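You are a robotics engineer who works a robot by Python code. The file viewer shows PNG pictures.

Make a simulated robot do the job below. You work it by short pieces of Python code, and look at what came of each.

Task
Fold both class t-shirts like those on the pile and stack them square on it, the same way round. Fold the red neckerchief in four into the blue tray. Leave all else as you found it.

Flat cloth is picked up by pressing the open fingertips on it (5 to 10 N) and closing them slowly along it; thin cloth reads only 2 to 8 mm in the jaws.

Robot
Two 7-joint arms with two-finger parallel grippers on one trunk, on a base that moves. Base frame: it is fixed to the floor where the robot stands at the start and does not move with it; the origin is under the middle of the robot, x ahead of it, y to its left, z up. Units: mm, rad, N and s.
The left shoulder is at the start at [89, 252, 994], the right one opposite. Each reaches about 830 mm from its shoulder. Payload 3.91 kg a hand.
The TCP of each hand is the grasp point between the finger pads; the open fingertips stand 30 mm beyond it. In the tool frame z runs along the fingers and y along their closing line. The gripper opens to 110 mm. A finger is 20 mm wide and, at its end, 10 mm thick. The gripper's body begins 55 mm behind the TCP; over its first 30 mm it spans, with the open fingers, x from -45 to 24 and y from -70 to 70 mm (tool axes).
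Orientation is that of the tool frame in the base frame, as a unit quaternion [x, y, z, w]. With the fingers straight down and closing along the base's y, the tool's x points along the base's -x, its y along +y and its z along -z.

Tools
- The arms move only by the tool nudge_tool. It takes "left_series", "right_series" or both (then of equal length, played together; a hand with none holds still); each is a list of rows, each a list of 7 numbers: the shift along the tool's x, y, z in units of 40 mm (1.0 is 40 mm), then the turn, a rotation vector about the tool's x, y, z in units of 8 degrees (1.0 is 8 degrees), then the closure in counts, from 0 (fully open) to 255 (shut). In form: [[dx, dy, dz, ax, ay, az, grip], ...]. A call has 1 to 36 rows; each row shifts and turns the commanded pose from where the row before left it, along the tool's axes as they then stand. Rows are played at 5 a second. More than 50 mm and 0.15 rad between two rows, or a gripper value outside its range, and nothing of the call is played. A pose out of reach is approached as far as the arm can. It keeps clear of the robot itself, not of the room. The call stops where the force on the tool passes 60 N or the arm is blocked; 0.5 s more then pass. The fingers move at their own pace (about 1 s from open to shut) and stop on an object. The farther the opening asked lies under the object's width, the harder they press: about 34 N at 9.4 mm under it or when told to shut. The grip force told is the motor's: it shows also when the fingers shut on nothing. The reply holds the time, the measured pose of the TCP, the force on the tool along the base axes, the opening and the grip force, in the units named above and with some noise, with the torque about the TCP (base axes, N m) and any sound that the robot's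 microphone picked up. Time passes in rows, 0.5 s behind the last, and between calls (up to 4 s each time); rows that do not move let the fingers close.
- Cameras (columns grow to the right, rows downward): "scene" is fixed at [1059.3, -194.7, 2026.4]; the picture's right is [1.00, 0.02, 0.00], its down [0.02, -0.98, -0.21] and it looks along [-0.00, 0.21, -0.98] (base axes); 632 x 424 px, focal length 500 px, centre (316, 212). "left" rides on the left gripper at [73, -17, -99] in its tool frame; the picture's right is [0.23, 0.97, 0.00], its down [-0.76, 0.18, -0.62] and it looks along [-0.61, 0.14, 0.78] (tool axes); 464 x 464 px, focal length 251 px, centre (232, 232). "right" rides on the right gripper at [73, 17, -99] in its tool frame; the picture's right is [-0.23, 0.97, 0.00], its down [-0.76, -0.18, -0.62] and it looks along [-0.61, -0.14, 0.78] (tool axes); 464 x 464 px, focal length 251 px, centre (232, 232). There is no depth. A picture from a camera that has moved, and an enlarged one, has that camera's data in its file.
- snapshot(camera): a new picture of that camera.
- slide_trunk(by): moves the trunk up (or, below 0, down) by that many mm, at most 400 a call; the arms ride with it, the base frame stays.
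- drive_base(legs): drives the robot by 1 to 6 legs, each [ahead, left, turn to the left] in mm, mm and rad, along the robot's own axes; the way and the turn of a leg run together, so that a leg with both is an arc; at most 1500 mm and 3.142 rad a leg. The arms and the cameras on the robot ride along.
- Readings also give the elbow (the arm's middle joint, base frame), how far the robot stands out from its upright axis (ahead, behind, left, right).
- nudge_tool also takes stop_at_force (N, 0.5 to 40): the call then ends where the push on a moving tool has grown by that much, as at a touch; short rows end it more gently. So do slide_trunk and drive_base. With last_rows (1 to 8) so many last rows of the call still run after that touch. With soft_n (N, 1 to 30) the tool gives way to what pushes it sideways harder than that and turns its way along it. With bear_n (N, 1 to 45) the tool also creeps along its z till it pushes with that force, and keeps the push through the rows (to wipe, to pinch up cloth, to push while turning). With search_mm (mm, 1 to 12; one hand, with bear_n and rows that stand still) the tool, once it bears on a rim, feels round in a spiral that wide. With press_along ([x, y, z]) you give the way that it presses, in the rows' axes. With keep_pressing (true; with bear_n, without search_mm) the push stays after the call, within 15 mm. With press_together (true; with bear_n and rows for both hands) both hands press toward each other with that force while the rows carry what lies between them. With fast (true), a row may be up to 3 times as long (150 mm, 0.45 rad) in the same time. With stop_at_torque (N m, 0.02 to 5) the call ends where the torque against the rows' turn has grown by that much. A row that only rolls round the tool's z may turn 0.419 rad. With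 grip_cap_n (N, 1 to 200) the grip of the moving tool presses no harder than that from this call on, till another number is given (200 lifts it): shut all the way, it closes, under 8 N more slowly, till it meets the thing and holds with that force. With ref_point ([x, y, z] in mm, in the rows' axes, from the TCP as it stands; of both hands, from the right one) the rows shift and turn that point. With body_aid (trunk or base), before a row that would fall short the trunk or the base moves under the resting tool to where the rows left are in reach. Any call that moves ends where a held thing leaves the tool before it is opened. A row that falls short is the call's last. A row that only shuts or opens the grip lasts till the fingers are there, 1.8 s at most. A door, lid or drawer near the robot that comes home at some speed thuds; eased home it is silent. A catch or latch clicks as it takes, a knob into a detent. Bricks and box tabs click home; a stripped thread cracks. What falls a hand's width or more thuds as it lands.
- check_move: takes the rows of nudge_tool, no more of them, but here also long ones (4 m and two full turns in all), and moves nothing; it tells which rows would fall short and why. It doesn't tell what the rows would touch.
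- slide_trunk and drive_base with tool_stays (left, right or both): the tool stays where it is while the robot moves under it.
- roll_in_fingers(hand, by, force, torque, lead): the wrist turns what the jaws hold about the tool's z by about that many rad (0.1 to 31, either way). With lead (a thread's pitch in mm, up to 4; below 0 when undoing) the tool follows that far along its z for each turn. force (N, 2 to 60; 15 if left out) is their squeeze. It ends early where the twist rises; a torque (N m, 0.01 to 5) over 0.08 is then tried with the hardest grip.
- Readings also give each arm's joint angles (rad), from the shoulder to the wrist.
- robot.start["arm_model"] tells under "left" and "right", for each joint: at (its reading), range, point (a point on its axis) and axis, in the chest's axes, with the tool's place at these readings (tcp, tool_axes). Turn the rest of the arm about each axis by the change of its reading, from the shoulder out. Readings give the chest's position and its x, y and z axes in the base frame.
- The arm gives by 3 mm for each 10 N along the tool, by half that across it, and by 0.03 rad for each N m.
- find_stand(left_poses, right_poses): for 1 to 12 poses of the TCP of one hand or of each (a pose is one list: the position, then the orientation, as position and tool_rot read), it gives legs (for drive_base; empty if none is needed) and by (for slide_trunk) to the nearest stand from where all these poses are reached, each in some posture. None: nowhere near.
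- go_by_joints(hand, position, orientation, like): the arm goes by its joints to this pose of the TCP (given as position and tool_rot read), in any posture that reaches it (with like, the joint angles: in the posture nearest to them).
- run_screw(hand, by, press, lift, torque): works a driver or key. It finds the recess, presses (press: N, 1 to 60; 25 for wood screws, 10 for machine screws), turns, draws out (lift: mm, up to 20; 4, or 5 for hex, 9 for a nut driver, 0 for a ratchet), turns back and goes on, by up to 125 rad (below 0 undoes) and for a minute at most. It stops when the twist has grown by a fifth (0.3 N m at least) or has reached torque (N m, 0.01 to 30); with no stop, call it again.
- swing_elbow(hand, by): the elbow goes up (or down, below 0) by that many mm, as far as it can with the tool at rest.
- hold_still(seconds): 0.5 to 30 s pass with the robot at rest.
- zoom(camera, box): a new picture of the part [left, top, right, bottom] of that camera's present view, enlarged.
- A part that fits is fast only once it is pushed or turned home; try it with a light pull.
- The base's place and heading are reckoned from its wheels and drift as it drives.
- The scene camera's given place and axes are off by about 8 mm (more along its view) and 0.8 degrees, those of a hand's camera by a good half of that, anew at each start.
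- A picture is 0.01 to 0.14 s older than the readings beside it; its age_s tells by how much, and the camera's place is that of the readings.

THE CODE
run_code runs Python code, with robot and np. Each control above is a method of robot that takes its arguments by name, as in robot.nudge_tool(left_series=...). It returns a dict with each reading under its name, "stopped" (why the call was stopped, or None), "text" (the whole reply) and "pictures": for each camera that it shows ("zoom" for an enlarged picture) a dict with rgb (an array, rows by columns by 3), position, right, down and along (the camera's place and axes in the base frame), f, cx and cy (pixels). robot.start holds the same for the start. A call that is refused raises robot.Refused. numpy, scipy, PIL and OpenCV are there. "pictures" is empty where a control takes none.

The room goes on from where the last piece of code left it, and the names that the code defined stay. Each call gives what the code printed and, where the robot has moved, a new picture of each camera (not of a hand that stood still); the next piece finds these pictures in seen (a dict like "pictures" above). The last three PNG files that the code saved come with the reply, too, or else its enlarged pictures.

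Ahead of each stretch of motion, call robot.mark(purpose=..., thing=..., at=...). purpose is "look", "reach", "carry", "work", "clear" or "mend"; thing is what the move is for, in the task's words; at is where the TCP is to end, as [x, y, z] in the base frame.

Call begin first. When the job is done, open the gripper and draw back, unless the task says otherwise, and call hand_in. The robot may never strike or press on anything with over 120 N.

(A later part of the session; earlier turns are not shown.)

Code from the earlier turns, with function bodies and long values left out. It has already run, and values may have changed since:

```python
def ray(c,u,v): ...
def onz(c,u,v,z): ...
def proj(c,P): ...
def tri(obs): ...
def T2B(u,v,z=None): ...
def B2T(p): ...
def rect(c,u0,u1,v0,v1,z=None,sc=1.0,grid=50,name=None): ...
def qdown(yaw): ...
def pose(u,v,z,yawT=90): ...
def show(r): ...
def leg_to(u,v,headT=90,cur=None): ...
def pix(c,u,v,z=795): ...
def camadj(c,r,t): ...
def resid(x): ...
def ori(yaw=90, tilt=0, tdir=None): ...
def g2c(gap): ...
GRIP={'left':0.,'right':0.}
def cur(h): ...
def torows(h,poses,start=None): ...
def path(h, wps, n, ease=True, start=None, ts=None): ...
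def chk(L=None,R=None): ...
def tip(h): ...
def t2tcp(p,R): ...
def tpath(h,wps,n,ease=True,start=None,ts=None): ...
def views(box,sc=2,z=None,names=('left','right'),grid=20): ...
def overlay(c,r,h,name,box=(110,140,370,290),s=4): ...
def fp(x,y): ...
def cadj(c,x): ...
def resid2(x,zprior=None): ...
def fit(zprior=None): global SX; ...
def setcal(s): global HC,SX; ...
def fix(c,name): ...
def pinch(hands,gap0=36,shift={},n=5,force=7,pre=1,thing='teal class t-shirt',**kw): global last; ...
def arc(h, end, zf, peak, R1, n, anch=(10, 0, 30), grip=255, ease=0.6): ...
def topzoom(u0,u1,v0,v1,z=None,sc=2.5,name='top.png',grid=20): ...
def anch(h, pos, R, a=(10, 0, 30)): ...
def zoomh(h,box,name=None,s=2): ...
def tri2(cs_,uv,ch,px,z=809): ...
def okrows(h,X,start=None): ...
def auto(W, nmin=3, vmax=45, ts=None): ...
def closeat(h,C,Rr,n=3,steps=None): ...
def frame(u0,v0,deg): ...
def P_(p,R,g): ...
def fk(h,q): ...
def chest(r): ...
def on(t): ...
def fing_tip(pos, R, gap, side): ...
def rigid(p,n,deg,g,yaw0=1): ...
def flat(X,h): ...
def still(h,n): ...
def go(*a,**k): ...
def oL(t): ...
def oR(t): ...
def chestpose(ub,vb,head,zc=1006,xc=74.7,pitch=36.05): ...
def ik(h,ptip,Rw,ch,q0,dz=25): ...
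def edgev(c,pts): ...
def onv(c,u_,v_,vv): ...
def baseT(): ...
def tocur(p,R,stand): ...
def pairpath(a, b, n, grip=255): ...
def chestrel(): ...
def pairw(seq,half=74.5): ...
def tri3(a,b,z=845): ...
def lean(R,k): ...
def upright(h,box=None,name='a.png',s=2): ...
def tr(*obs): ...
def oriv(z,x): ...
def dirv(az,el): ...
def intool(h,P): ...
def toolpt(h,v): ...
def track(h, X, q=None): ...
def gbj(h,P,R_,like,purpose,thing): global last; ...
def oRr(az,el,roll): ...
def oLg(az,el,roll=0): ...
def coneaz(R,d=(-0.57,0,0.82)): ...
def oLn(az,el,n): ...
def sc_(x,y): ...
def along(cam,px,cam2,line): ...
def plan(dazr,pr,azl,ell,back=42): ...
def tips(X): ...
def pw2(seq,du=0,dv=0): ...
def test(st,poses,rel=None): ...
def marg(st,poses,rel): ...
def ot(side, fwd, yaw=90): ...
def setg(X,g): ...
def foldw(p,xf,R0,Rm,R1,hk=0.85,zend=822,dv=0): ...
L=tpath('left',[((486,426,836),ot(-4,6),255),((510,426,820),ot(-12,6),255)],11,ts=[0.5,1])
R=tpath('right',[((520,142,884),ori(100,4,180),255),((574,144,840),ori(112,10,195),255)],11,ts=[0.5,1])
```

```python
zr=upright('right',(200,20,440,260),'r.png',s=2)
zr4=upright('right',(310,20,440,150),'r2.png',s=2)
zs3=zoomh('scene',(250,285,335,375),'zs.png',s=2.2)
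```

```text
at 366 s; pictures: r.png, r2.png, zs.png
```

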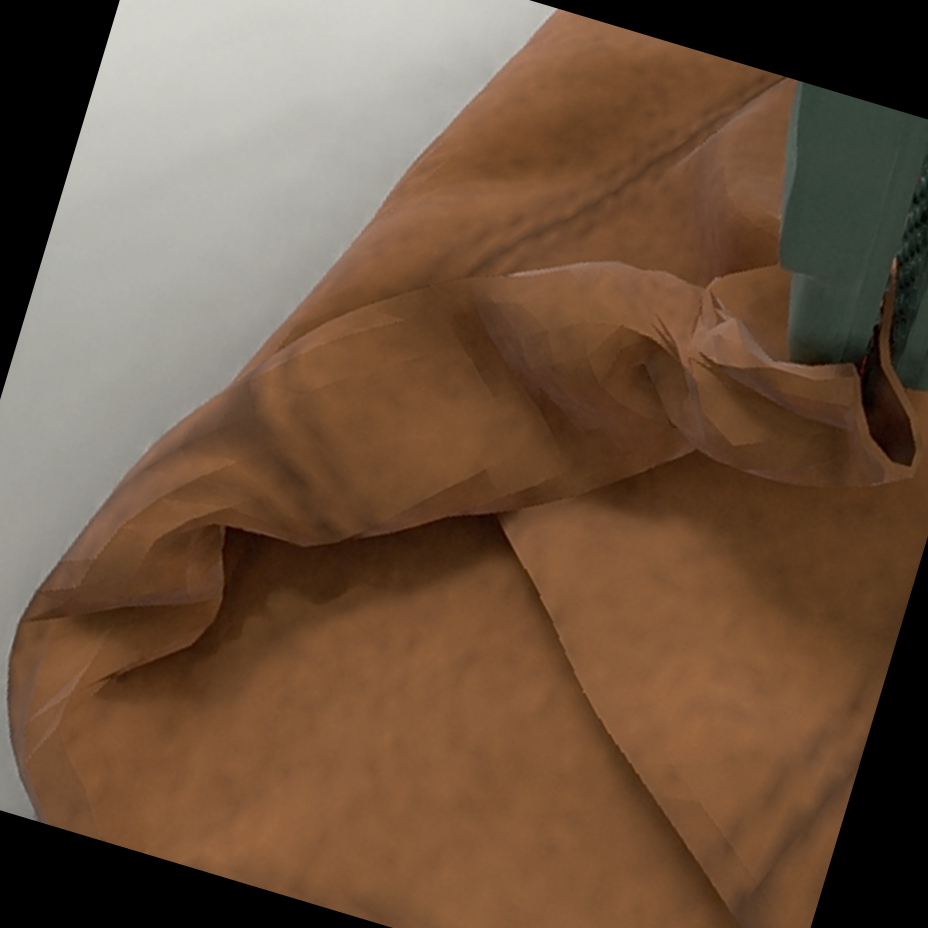

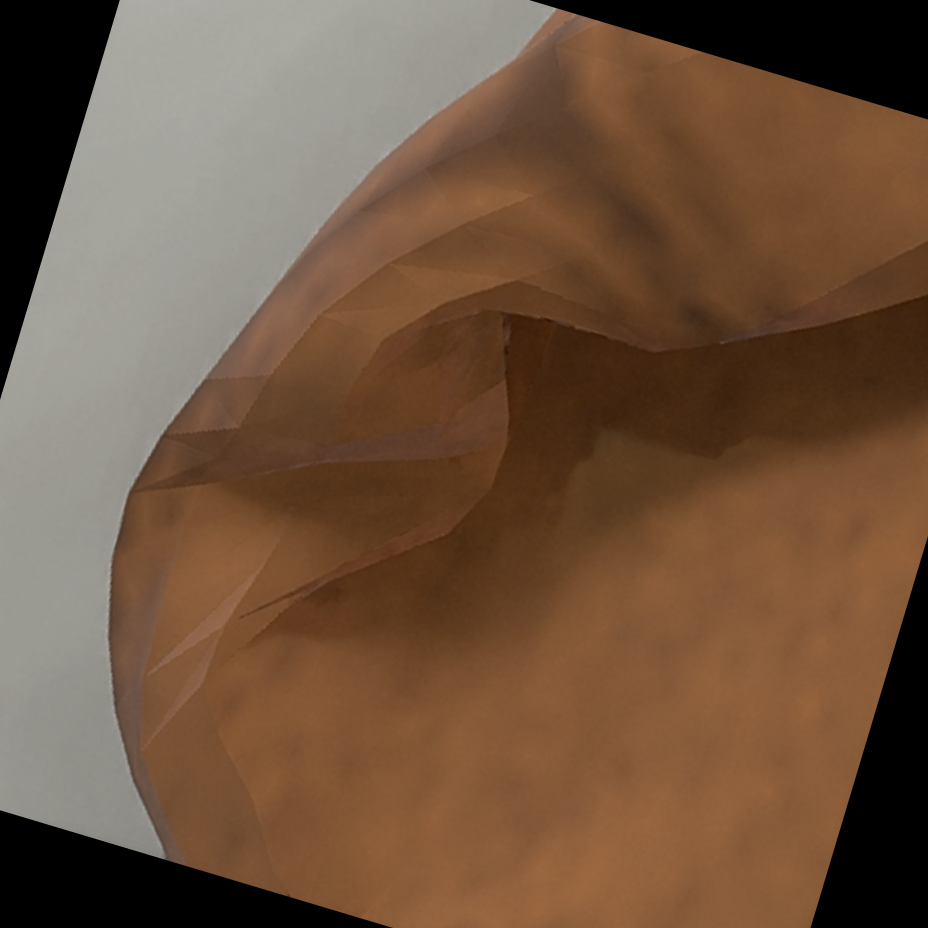

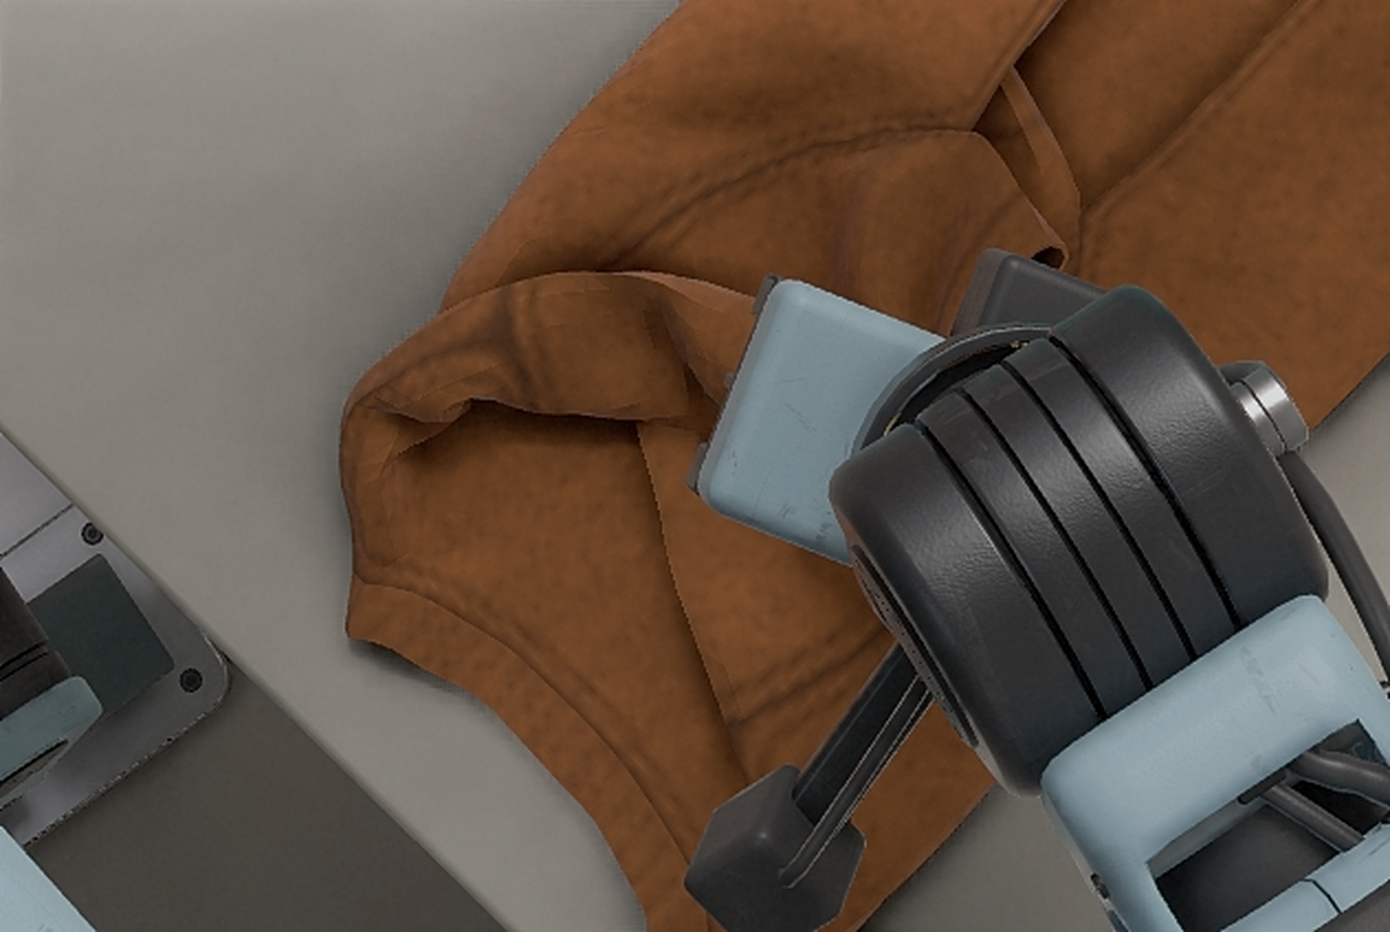

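```python
o=np.array([0,0])
# offset of the scene picture from the collar seam / underlying sleeve edge
for a,b in [((500,515),(640,425)),((738,900),(735,722)),((245,385),(510,290)),((340,535),(555,410)),((500,262),(625,255)),((225,528),(470,402)),((475,290),(655,305)),((620,265),(745,298))]:
    P,e=tr((zr,*a),(zs3,*b));print(a,P,e,np.round(B2T(onz(zr,*a,812))),np.round(B2T(onz(zs3,*b,812))))
```

```text
(500, 515) [533.1  98.4 831.4] [0.1, 0.1] [523. 103. 812.] [532.  97. 812.]
(738, 900) [592.6  68.4 869.1] [0.0, 0.0] [584.  69. 812.] [593.  64. 812.]
(245, 385) [491.5 100.1 842.1] [0.7, 0.7] [464. 107. 812.] [489.  99. 812.]
(340, 535) [516.7  87.5 836.5] [0.7, 0.7] [500.  90. 812.] [516.  87. 812.]
(500, 262) [509.1 128.3 841.4] [5.8, 5.8] [492. 147. 812.] [504. 123. 812.]
(225, 528) [502.4  79.1 839.8] [2.5, 2.5] [481.  84. 812.] [500.  75. 812.]
(475, 290) [519.1 121.3 851.2] [0.9, 0.9] [491. 140. 812.] [516. 119. 812.]
(620, 265) [533.1 136.1 845.3] [1.4, 1.4] [515. 155. 812.] [531. 135. 812.]
at 366 s; pictures: none, as the robot has not moved
```

```python
pr,RR0=tip('right');g2=g2c(26);RR1=ori(116,8,200)
R=tpath('right',[((582,138,826),RR1,255)],3)
R+=[(R[-1][0],RR1,g2)]
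R+=setg(tpath('right',[((604,140,826),RR1,g2),((612,146,850),RR1,g2),((560,160,885),ori(100,0),g2)],9,start=(np.array([582,138,826.]),RR1),ease=False),g2)
go(None,R,'clear','orange class t-shirt')
zr=upright('right',(150,0,440,290),'r.png',s=2)
topzoom(420,700,-20,260,sc=3,grid=20)
views((420,680,0,220),sc=3,z=815,names=('right',))
```

```text
stopped: None t 369.6 base [727.2, -402.4, 0.585] chest [756.2, -382.7, 1181.2]
  left T [516.2 423.6 848.9] F [-0.3, 0.4, 0.5] gap 2.5 grip 34.6 elbow [ 320.  212. 1083.]
  right T [560.2 159.9 914.6] F [-0.2, -1.0, 0.6] gap 25.5 grip 0.1 elbow [ 857.   76. 1109.]
  >> ["right joints allow a turn about the tool's z of: [1.92, -4.189]"]
   right tip [560.2 160.  884.6] joints [1.778, 0.178, -1.583, 1.831, 1.37, -1.574, 1.215]
at 370 s; pictures: scene, right, r.png, top.png, right_r.png
```

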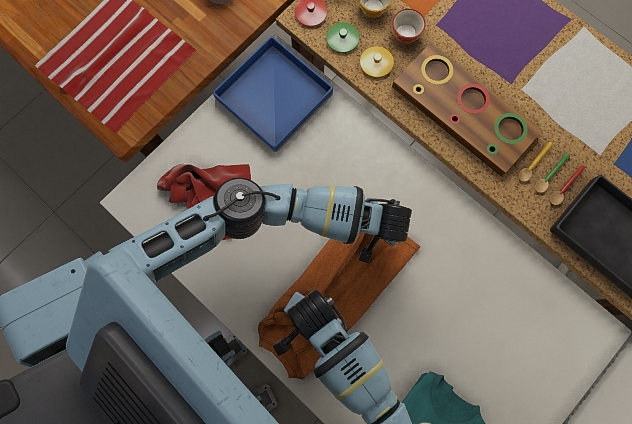

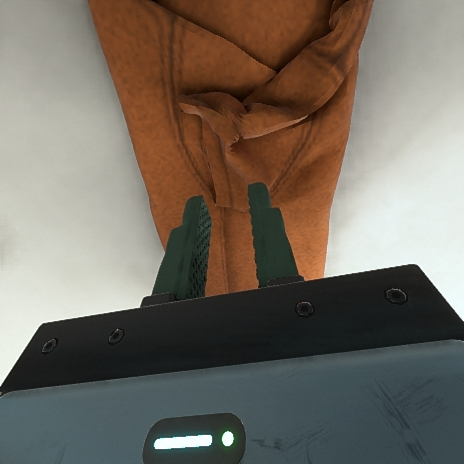

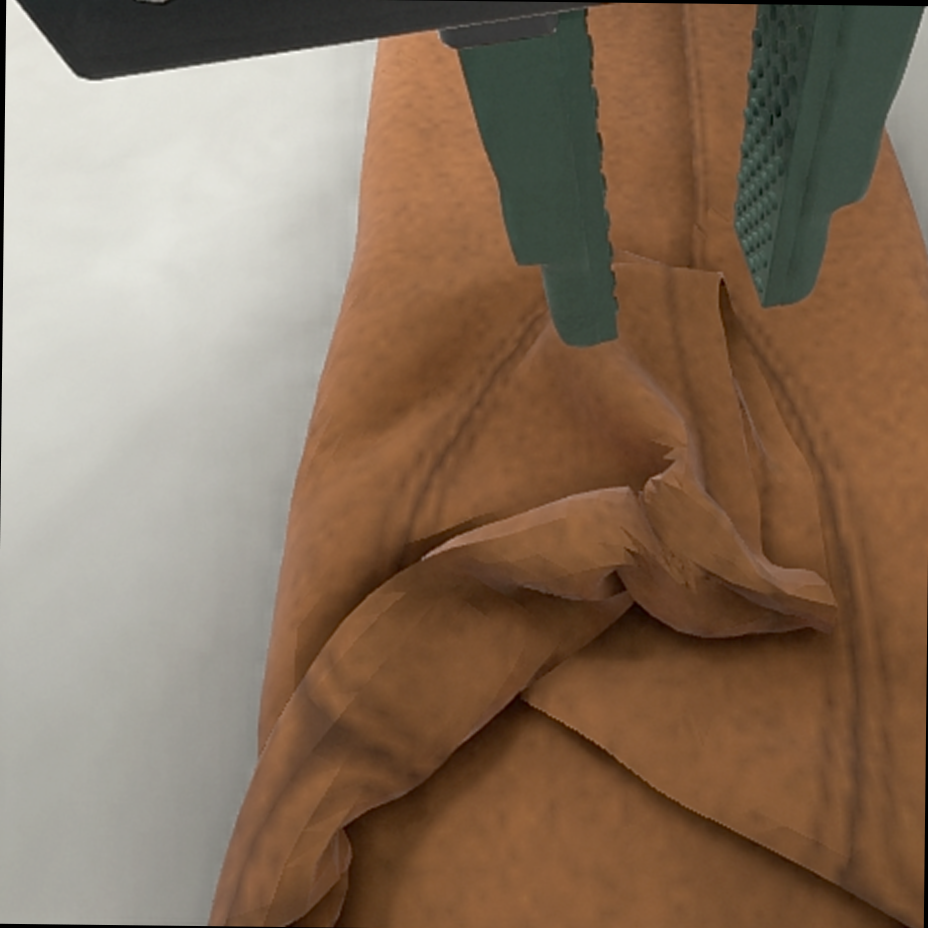

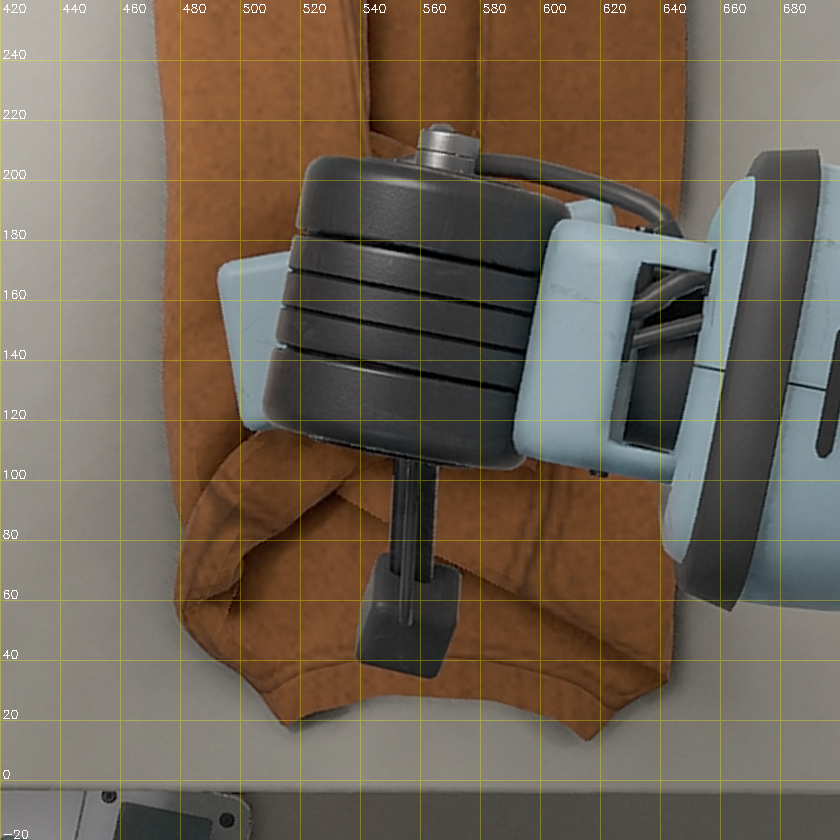

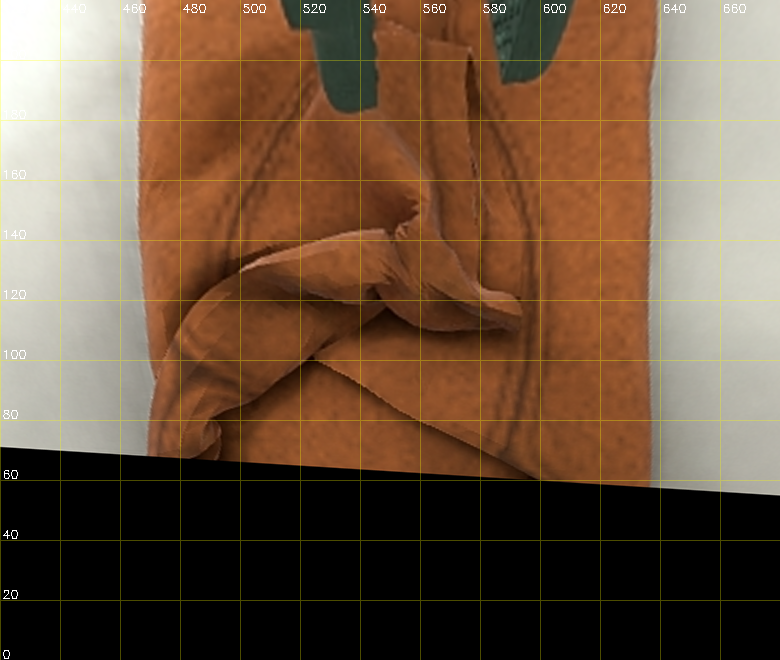

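```python
RP=ori(203,3,-67)
_,R=auto({'right':[((535,163,872),ori(165,2,-67),g2c(12)),((522,158,846),RP,g2c(6)),((523,156,822),RP,g2c(6))]},nmin=12)
go(None,R,'mend','orange class t-shirt')
last=robot.nudge_tool(right_series=[[0,0,0,0,0,0,g2c(6)]]*4,bear_n=4);show(last);print(tip('right')[0])
zr=upright('right',(100,20,380,300),'r.png',s=2)
```

```text
stopped: None t 373.5 base [727.2, -402.4, 0.585] chest [756.4, -382.4, 1180.1]
  left T [516.1 423.5 849. ] F [-0.2, 0.2, 0.3] gap 2.5 grip 33.8 elbow [ 319.  212. 1082.]
  right T [521.6 156.8 851.9] F [0.2, -0.5, 1.0] gap 7.1 grip 0.0 elbow [ 812.   86. 1094.]
  >> ["right joints allow a turn about the tool's z of: [3.84, -2.443]"]
   right tip [522.1 155.2 821.9] joints [1.754, 0.038, -1.735, 1.658, 1.382, -1.447, -0.583]
stopped: None t 374.9 base [727.2, -402.4, 0.585] chest [756.4, -382.4, 1180.1]
  left T [516.1 423.5 849. ] F [-0.3, 0.4, 0.4] gap 2.5 grip 33.9 elbow [ 319.  212. 1082.]
  right T [522.2 156.5 848.1] F [0.3, -0.6, 0.9] gap 6.0 grip 0.0 elbow [ 813.   85. 1092.]
[522.67828762 154.96891005 818.14436318]
at 375 s; pictures: scene, right, r.png
```

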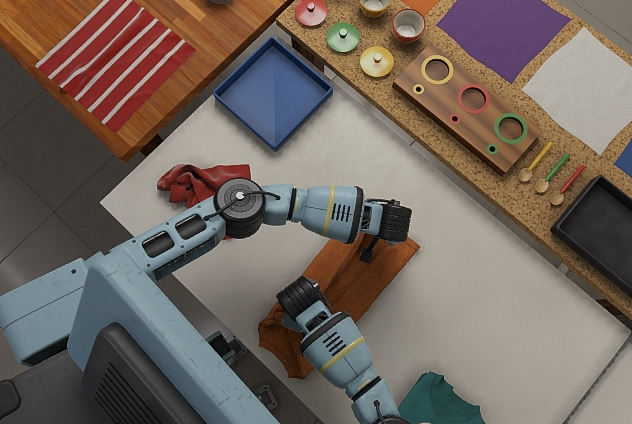

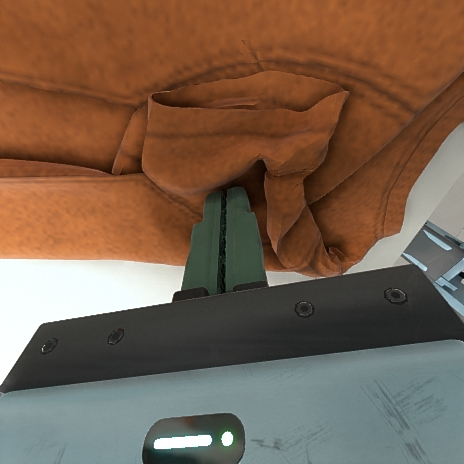

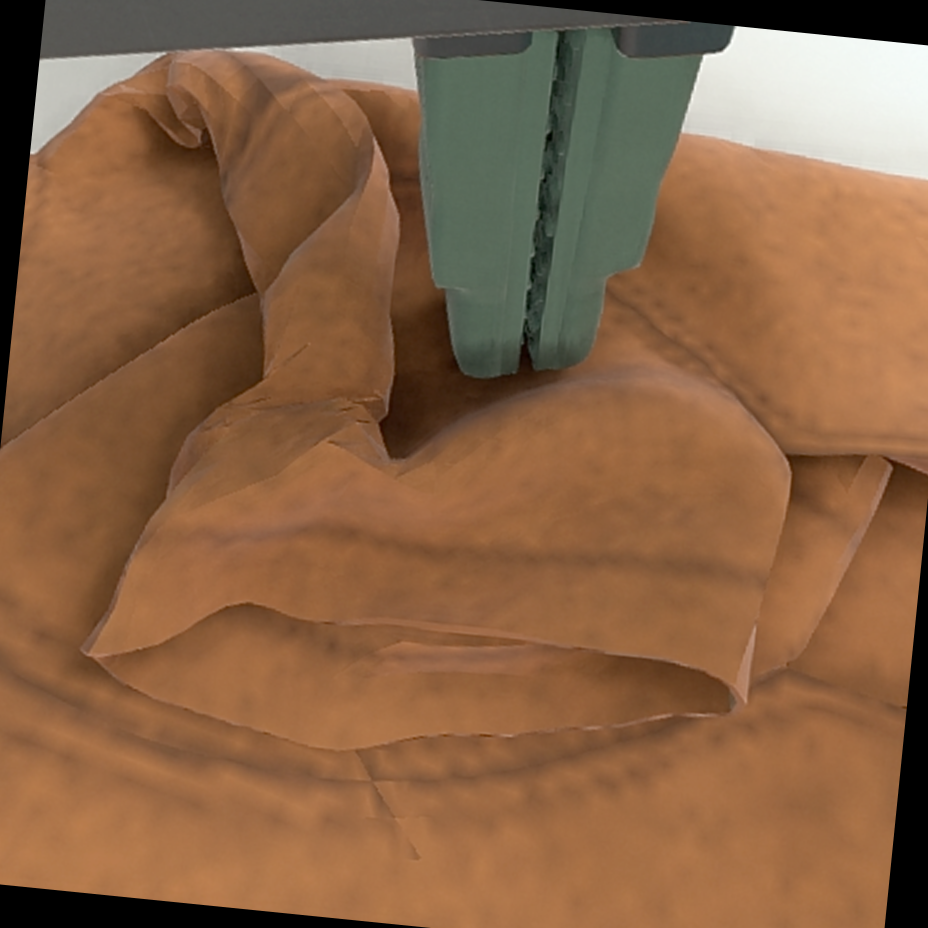

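```python
rows=[[0,0,0,0,0,0,g2c(6)]]*5+[[0,4.5/40,0,0,0,0,g2c(6+9*k)] for k in range(1,8)]+[[0,0,0,0,0,0,g2c(69)]]
robot.mark(purpose='mend',thing='orange class t-shirt',at=[float(x) for x in T2B(535,127,845)])
last=robot.nudge_tool(right_series=rows,bear_n=4);GRIP['right']=g2c(69);show(last);print(tip('right')[0])
zr=upright('right',(90,20,400,330),'r.png',s=2)
topzoom(420,700,-20,260,sc=3,grid=20)
```

```text
stopped: None t 377.8 base [727.2, -402.4, 0.585] chest [756.3, -382.4, 1180.1]
  left T [516.  423.4 849. ] F [-0.3, 0.3, 0.4] gap 2.5 grip 33.9 elbow [ 319.  212. 1082.]
  right T [534.5 127.6 842.5] F [0.3, 0.1, 3.5] gap 69.0 grip 0.5 elbow [ 829.   80. 1087.]
[535.01533292 126.1087063  812.53963024]
at 378 s; pictures: scene, right, r.png, top.png
```

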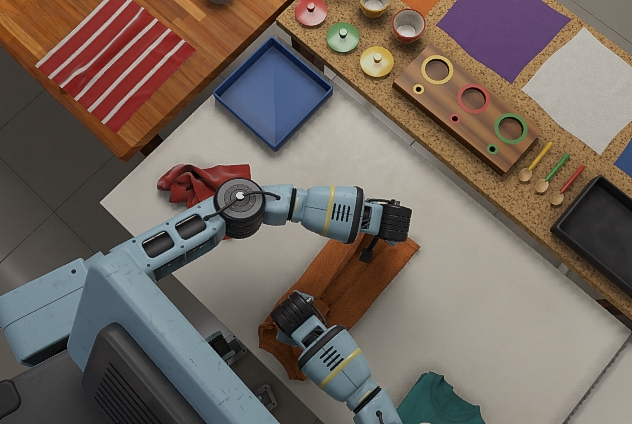

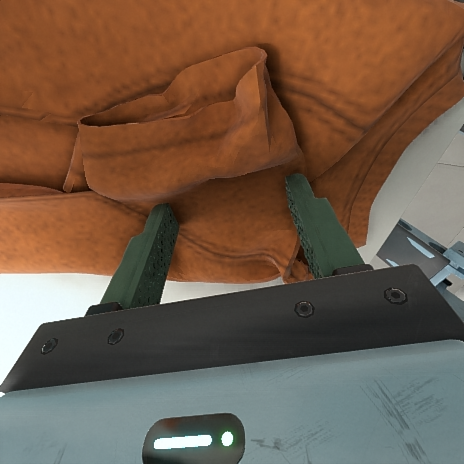

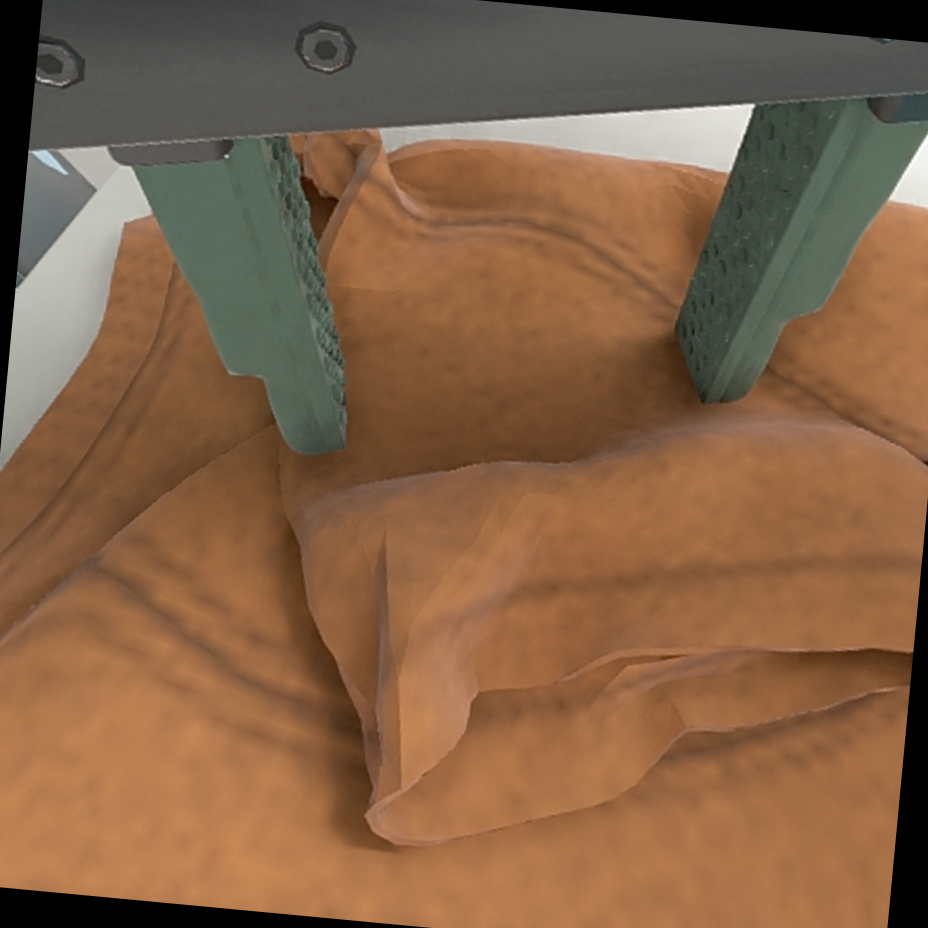

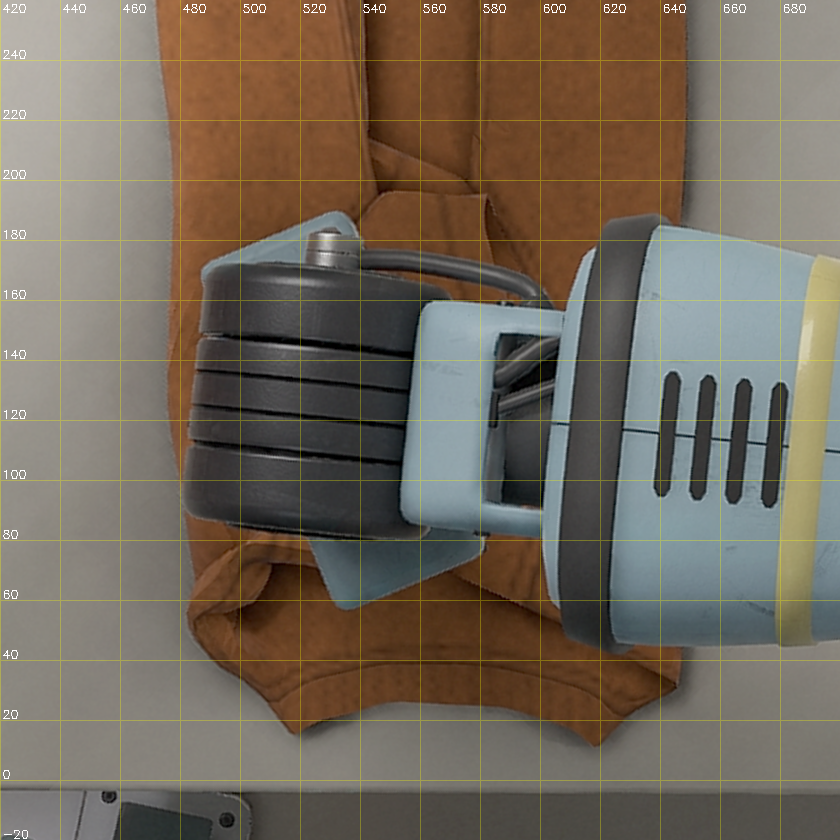

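```python
pl,RL0=tip('left');pr,RR0=tip('right');g=g2c(26)
L=[(cur('left')[0],RL0,g)]+setg(tpath('left',[((538,428,820),RL0,g),((548,428,836),ot(-8,8),g),((525,420,872),ori(70,10,90),g)],8,ease=False),g)
R=tpath('right',[(pr+[0,0,22],RR0,g2c(66)),((560,125,885),ori(190,6,90),g2c(40))],9)
go(L,R,'clear','orange class t-shirt')
zr=upright('right',(90,20,430,330),'r.png',s=2)
topzoom(420,700,-20,480,sc=2,grid=20)
```

```text
stopped: None t 380.4 base [727.2, -402.4, 0.585] chest [756.1, -382.9, 1180.9]
  left T [524.8 414.6 901.7] F [-0.3, 0.7, 0.3] gap 25.5 grip 0.1 elbow [ 261.  222. 1100.]
  right T [560.8 121.6 914.5] F [0.2, -0.3, 0.4] gap 39.1 grip 0.0 elbow [ 868.   74. 1124.]
  >> ["left joints allow a turn about the tool's z of: [3.84, -2.269]", "right joints allow a turn about the tool's z of: [3.316, -2.793]"]
   left tip [524.8 419.8 872.2] joints [1.731, 0.333, -1.419, 1.215, 1.175, -1.482, 0.78]
   right tip [560.8 124.6 884.7] joints [1.831, 0.208, -1.667, 2.032, 1.29, -1.522, -0.161]
at 380 s; pictures: scene, right, left, r.png, top.png
```

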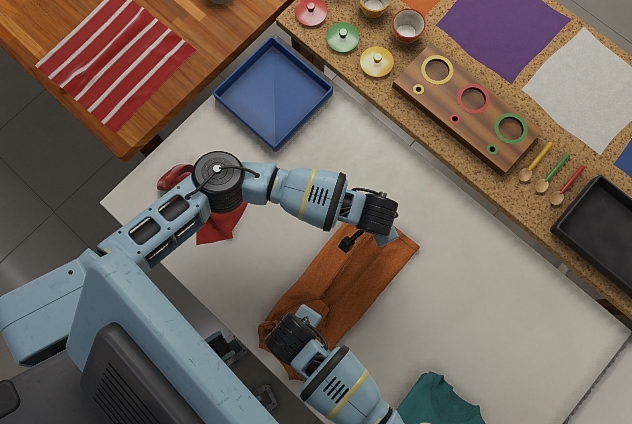

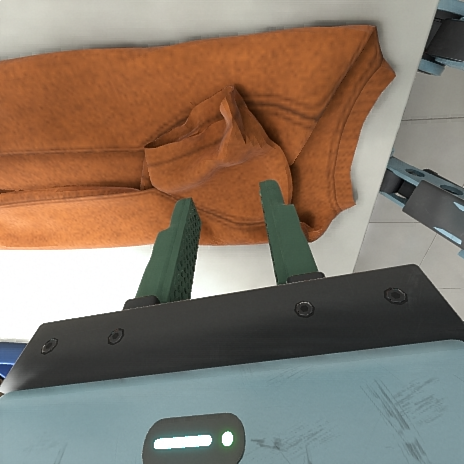

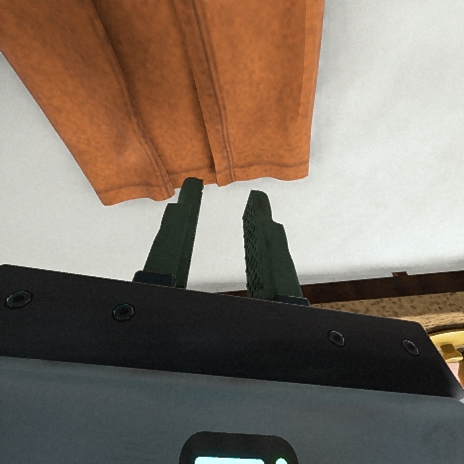

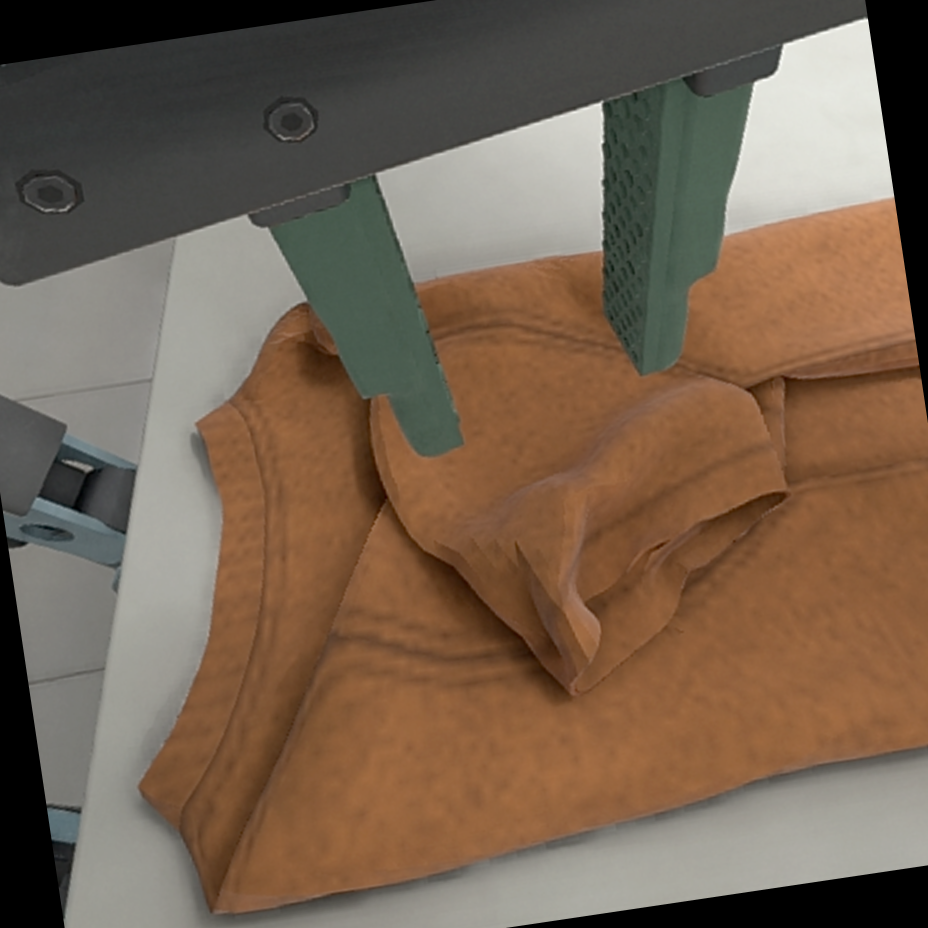

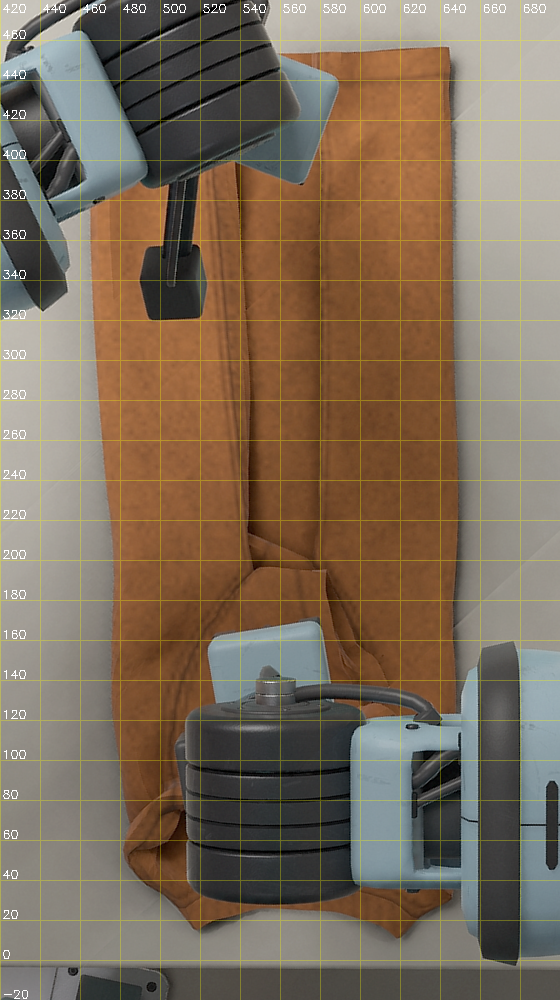

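```python
RD=ori(90,0)
L,R=auto({'right':[((560,108,868),ori(125,3,90),g2c(72)),((559,102,845),RD,g2c(84)),((559,102,816),RD,g2c(84))],'left':[((500,415,880),ori(30,12,90),g2c(40)),((490,410,880),oL(14),g2c(44)),((488,408,880),oL(14),g2c(44))]},nmin=12)
go(L,R,'reach','orange class t-shirt')
robot.mark(purpose='work',thing='orange class t-shirt',at=[float(x) for x in T2B(548,102,842)])
rows=[[0,0,0,0,0,0,g2c(84)]]*5+[[0,2.75/40,0,0,0,0,g2c(84+5.5*k)] for k in range(1,5)]+[[0,0,0,0,0,0,g2c(106)]]
last=robot.nudge_tool(right_series=rows,bear_n=4);GRIP['right']=g2c(106);show(last);print(tip('right')[0])
topzoom(420,700,-20,480,sc=2,grid=20)
views((430,680,20,260),sc=3,z=814,names=('right',))
```

```text
stopped: None t 384.1 base [727.2, -402.4, 0.585] chest [756.6, -382.9, 1180.2]
  left T [488.8 400.7 908.8] F [-0.2, 0.7, 0.1] gap 44.5 grip 0.1 elbow [ 211.  224. 1124.]
  right T [558.3 102.5 845. ] F [0.0, -0.4, 0.6] gap 84.0 grip 0.0 elbow [ 862.   49. 1034.]
  >> ["left joints allow a turn about the tool's z of: [2.618, -4.189]", "right joints allow a turn about the tool's z of: [1.745, -4.538]"]
   left tip [488.6 408.  879.7] joints [1.817, 0.487, -1.571, 1.452, 1.204, -1.407, -0.307]
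   right tip [558.4 102.6 815. ] joints [1.548, 0.213, -1.606, 1.96, 1.136, -1.616, 1.484]
stopped: None t 386.4 base [727.2, -402.4, 0.585] chest [756.5, -382.9, 1180.2]
  left T [488.7 400.7 908.7] F [0.0, 0.7, 0.2] gap 44.5 grip 0.1 elbow [ 211.  224. 1124.]
  right T [547.3 102.2 839. ] F [0.6, -1.2, 3.2] gap 105.7 grip 0.1 elbow [ 852.   51. 1029.]
[547.22474476 102.27083455 809.00006007]
at 386 s; pictures: scene, right, left, top.png, right_r.png
```

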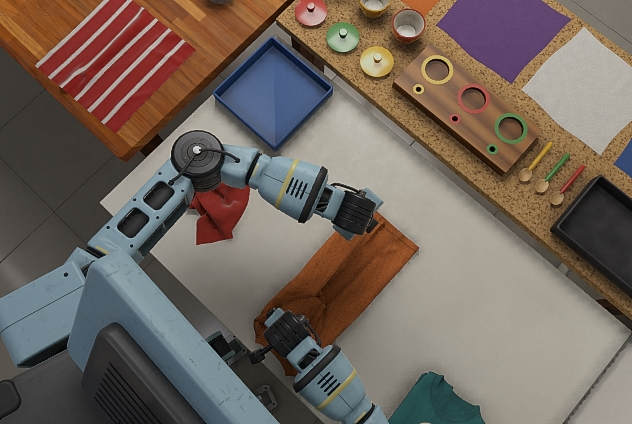

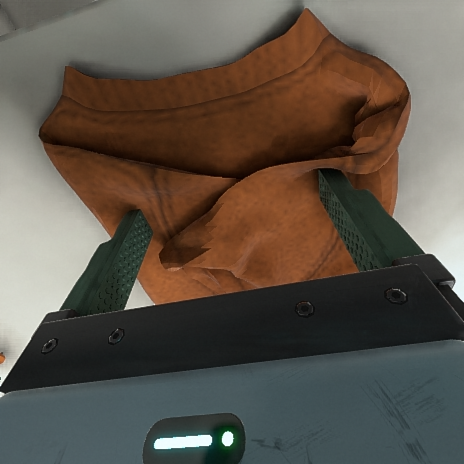

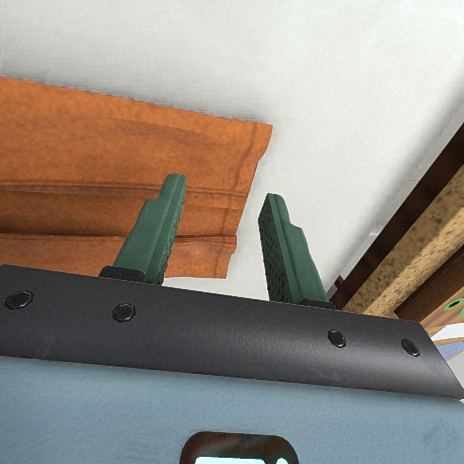

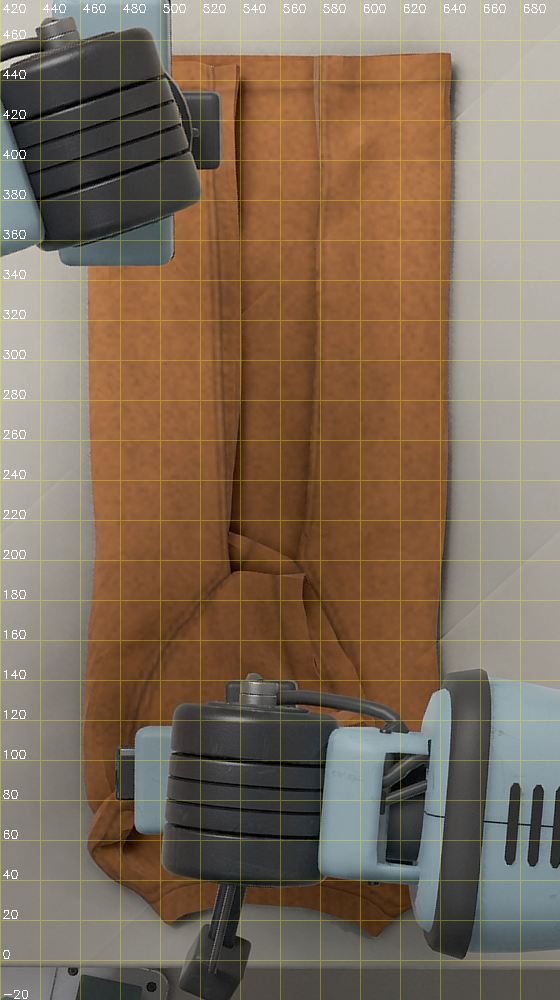

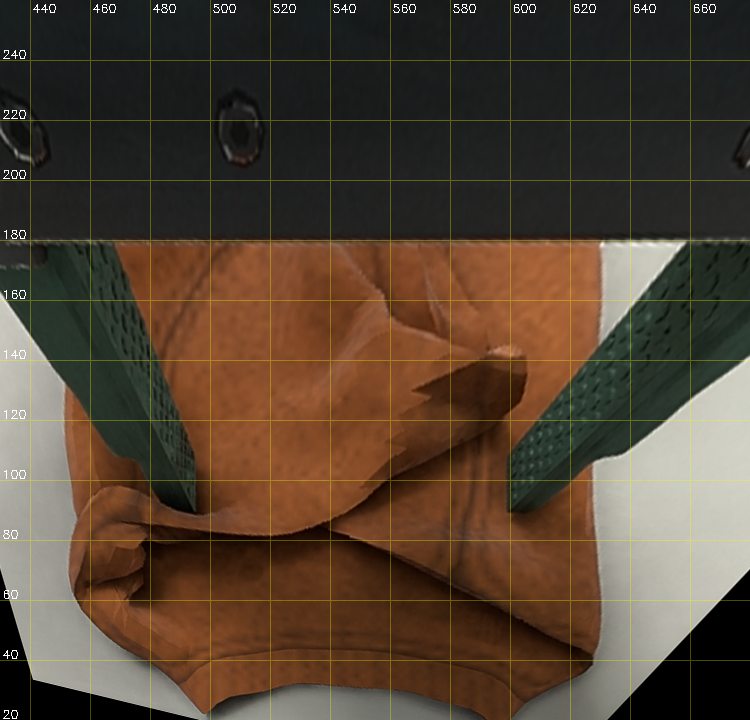

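```python
p,Rr=tip('right');X=flat(tpath('right',[(p+[0,-61,0],Rr,GRIP['right'])],8),'right')
go(None,X,'work','orange class t-shirt',bear_n=4)
topzoom(420,700,-80,420,sc=2,grid=20)
views((430,680,300,440),sc=3,z=812,names=('left',))
```

```text
stopped: None t 388.4 base [727.2, -402.4, 0.585] chest [756.5, -382.7, 1180.2]
  left T [488.5 400.8 908.6] F [0.2, 0.6, 0.3] gap 44.5 grip 0.0 elbow [ 211.  224. 1124.]
  right T [547.7  41.7 838.2] F [0.3, 0.5, 3.6] gap 105.8 grip 0.0 elbow [ 857.   40. 1013.]
  >> ["right joints allow a turn about the tool's z of: [1.571, -4.887]"]
   right tip [547.6  41.7 808.2] joints [1.482, 0.201, -1.655, 2.117, 1.059, -1.667, 1.648]
at 389 s; pictures: scene, right, top.png, left_r.png
```

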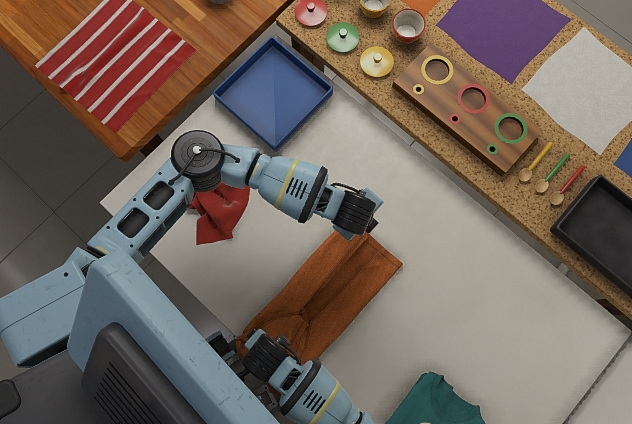

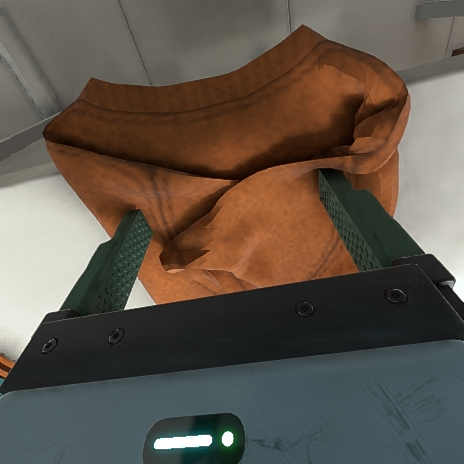

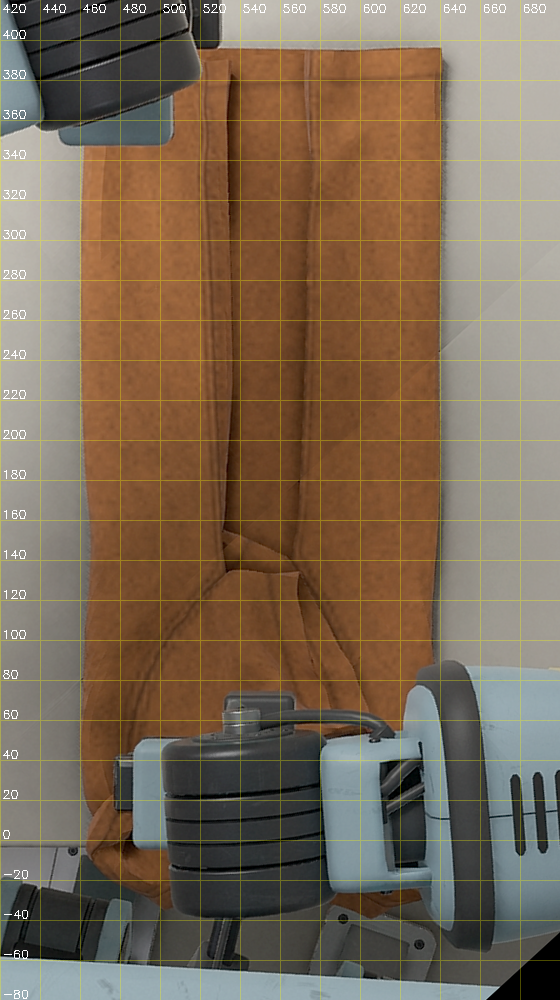

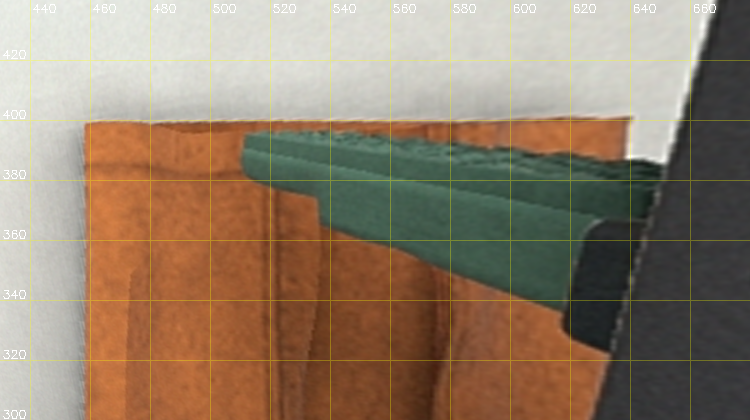

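```python
p,Rr=tip('right')
L,R=auto({'right':[(p+[2,4,35],Rr,g2c(100)),((590,170,885),ori(135,4,90),g2c(60)),((622,360,872),oR(10),g2c(40))],'left':[((484,400,876),oL(10),g2c(42)),((480,395,872),oL(6),g2c(40)),((476,388,868),oL(2),g2c(40))]},nmin=14)
go(L,R,'reach','orange class t-shirt')
robot.mark(purpose='reach',thing='orange class t-shirt',at=[float(x) for x in last['right_position']])
last=robot.drive_base(legs=[leg_to(552,-208,90)],tool_stays='both');show(last);print(baseT(),tip('left')[0],tip('right')[0])
topzoom(420,700,-80,420,sc=2,grid=20)
views((430,680,300,440),sc=3,z=812)
```

```text
stopped: None t 392.0 base [727.3, -402.4, 0.585] chest [756.1, -382.6, 1181.2]
  left T [476.  386.9 898.3] F [-0.5, 0.3, 0.6] gap 41.4 grip 0.1 elbow [ 211.  222. 1116.]
  right T [622.  354.2 900.5] F [0.3, -0.7, 0.7] gap 39.8 grip 0.1 elbow [ 822.   88. 1118.]
  >> ["left joints allow a turn about the tool's z of: [2.443, -3.491]", "right joints allow a turn about the tool's z of: [3.84, -2.269]"]
   left tip [476.  388.2 868.3] joints [1.782, 0.483, -1.524, 1.356, 1.377, -1.477, -0.433]
   right tip [622.1 359.3 870.9] joints [1.806, 0.065, -1.574, 1.124, 1.299, -1.37, -0.74]
stopped: None t 395.0 base [782.0, -435.8, 0.844] chest [804.6, -408.8, 1180.6]
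  left T [475.6 386.3 898.1] F [-0.7, 0.1, 0.4] gap 41.4 grip 0.0 elbow [ 249.  172. 1117.]
  right T [621.8 353.9 900.4] F [-0.3, -0.4, 0.6] gap 39.8 grip 0.0 elbow [ 887.  165. 1119.]
(np.float64(551.6071325608395), np.float64(-208.10016427206597), np.float64(90.02813830468514)) [475.58291547 387.4430674  868.12029157] [621.98179202 359.24995962 870.88319769]
at 395 s; pictures: scene, right, left, top.png, left_r.png, right_r.png
```

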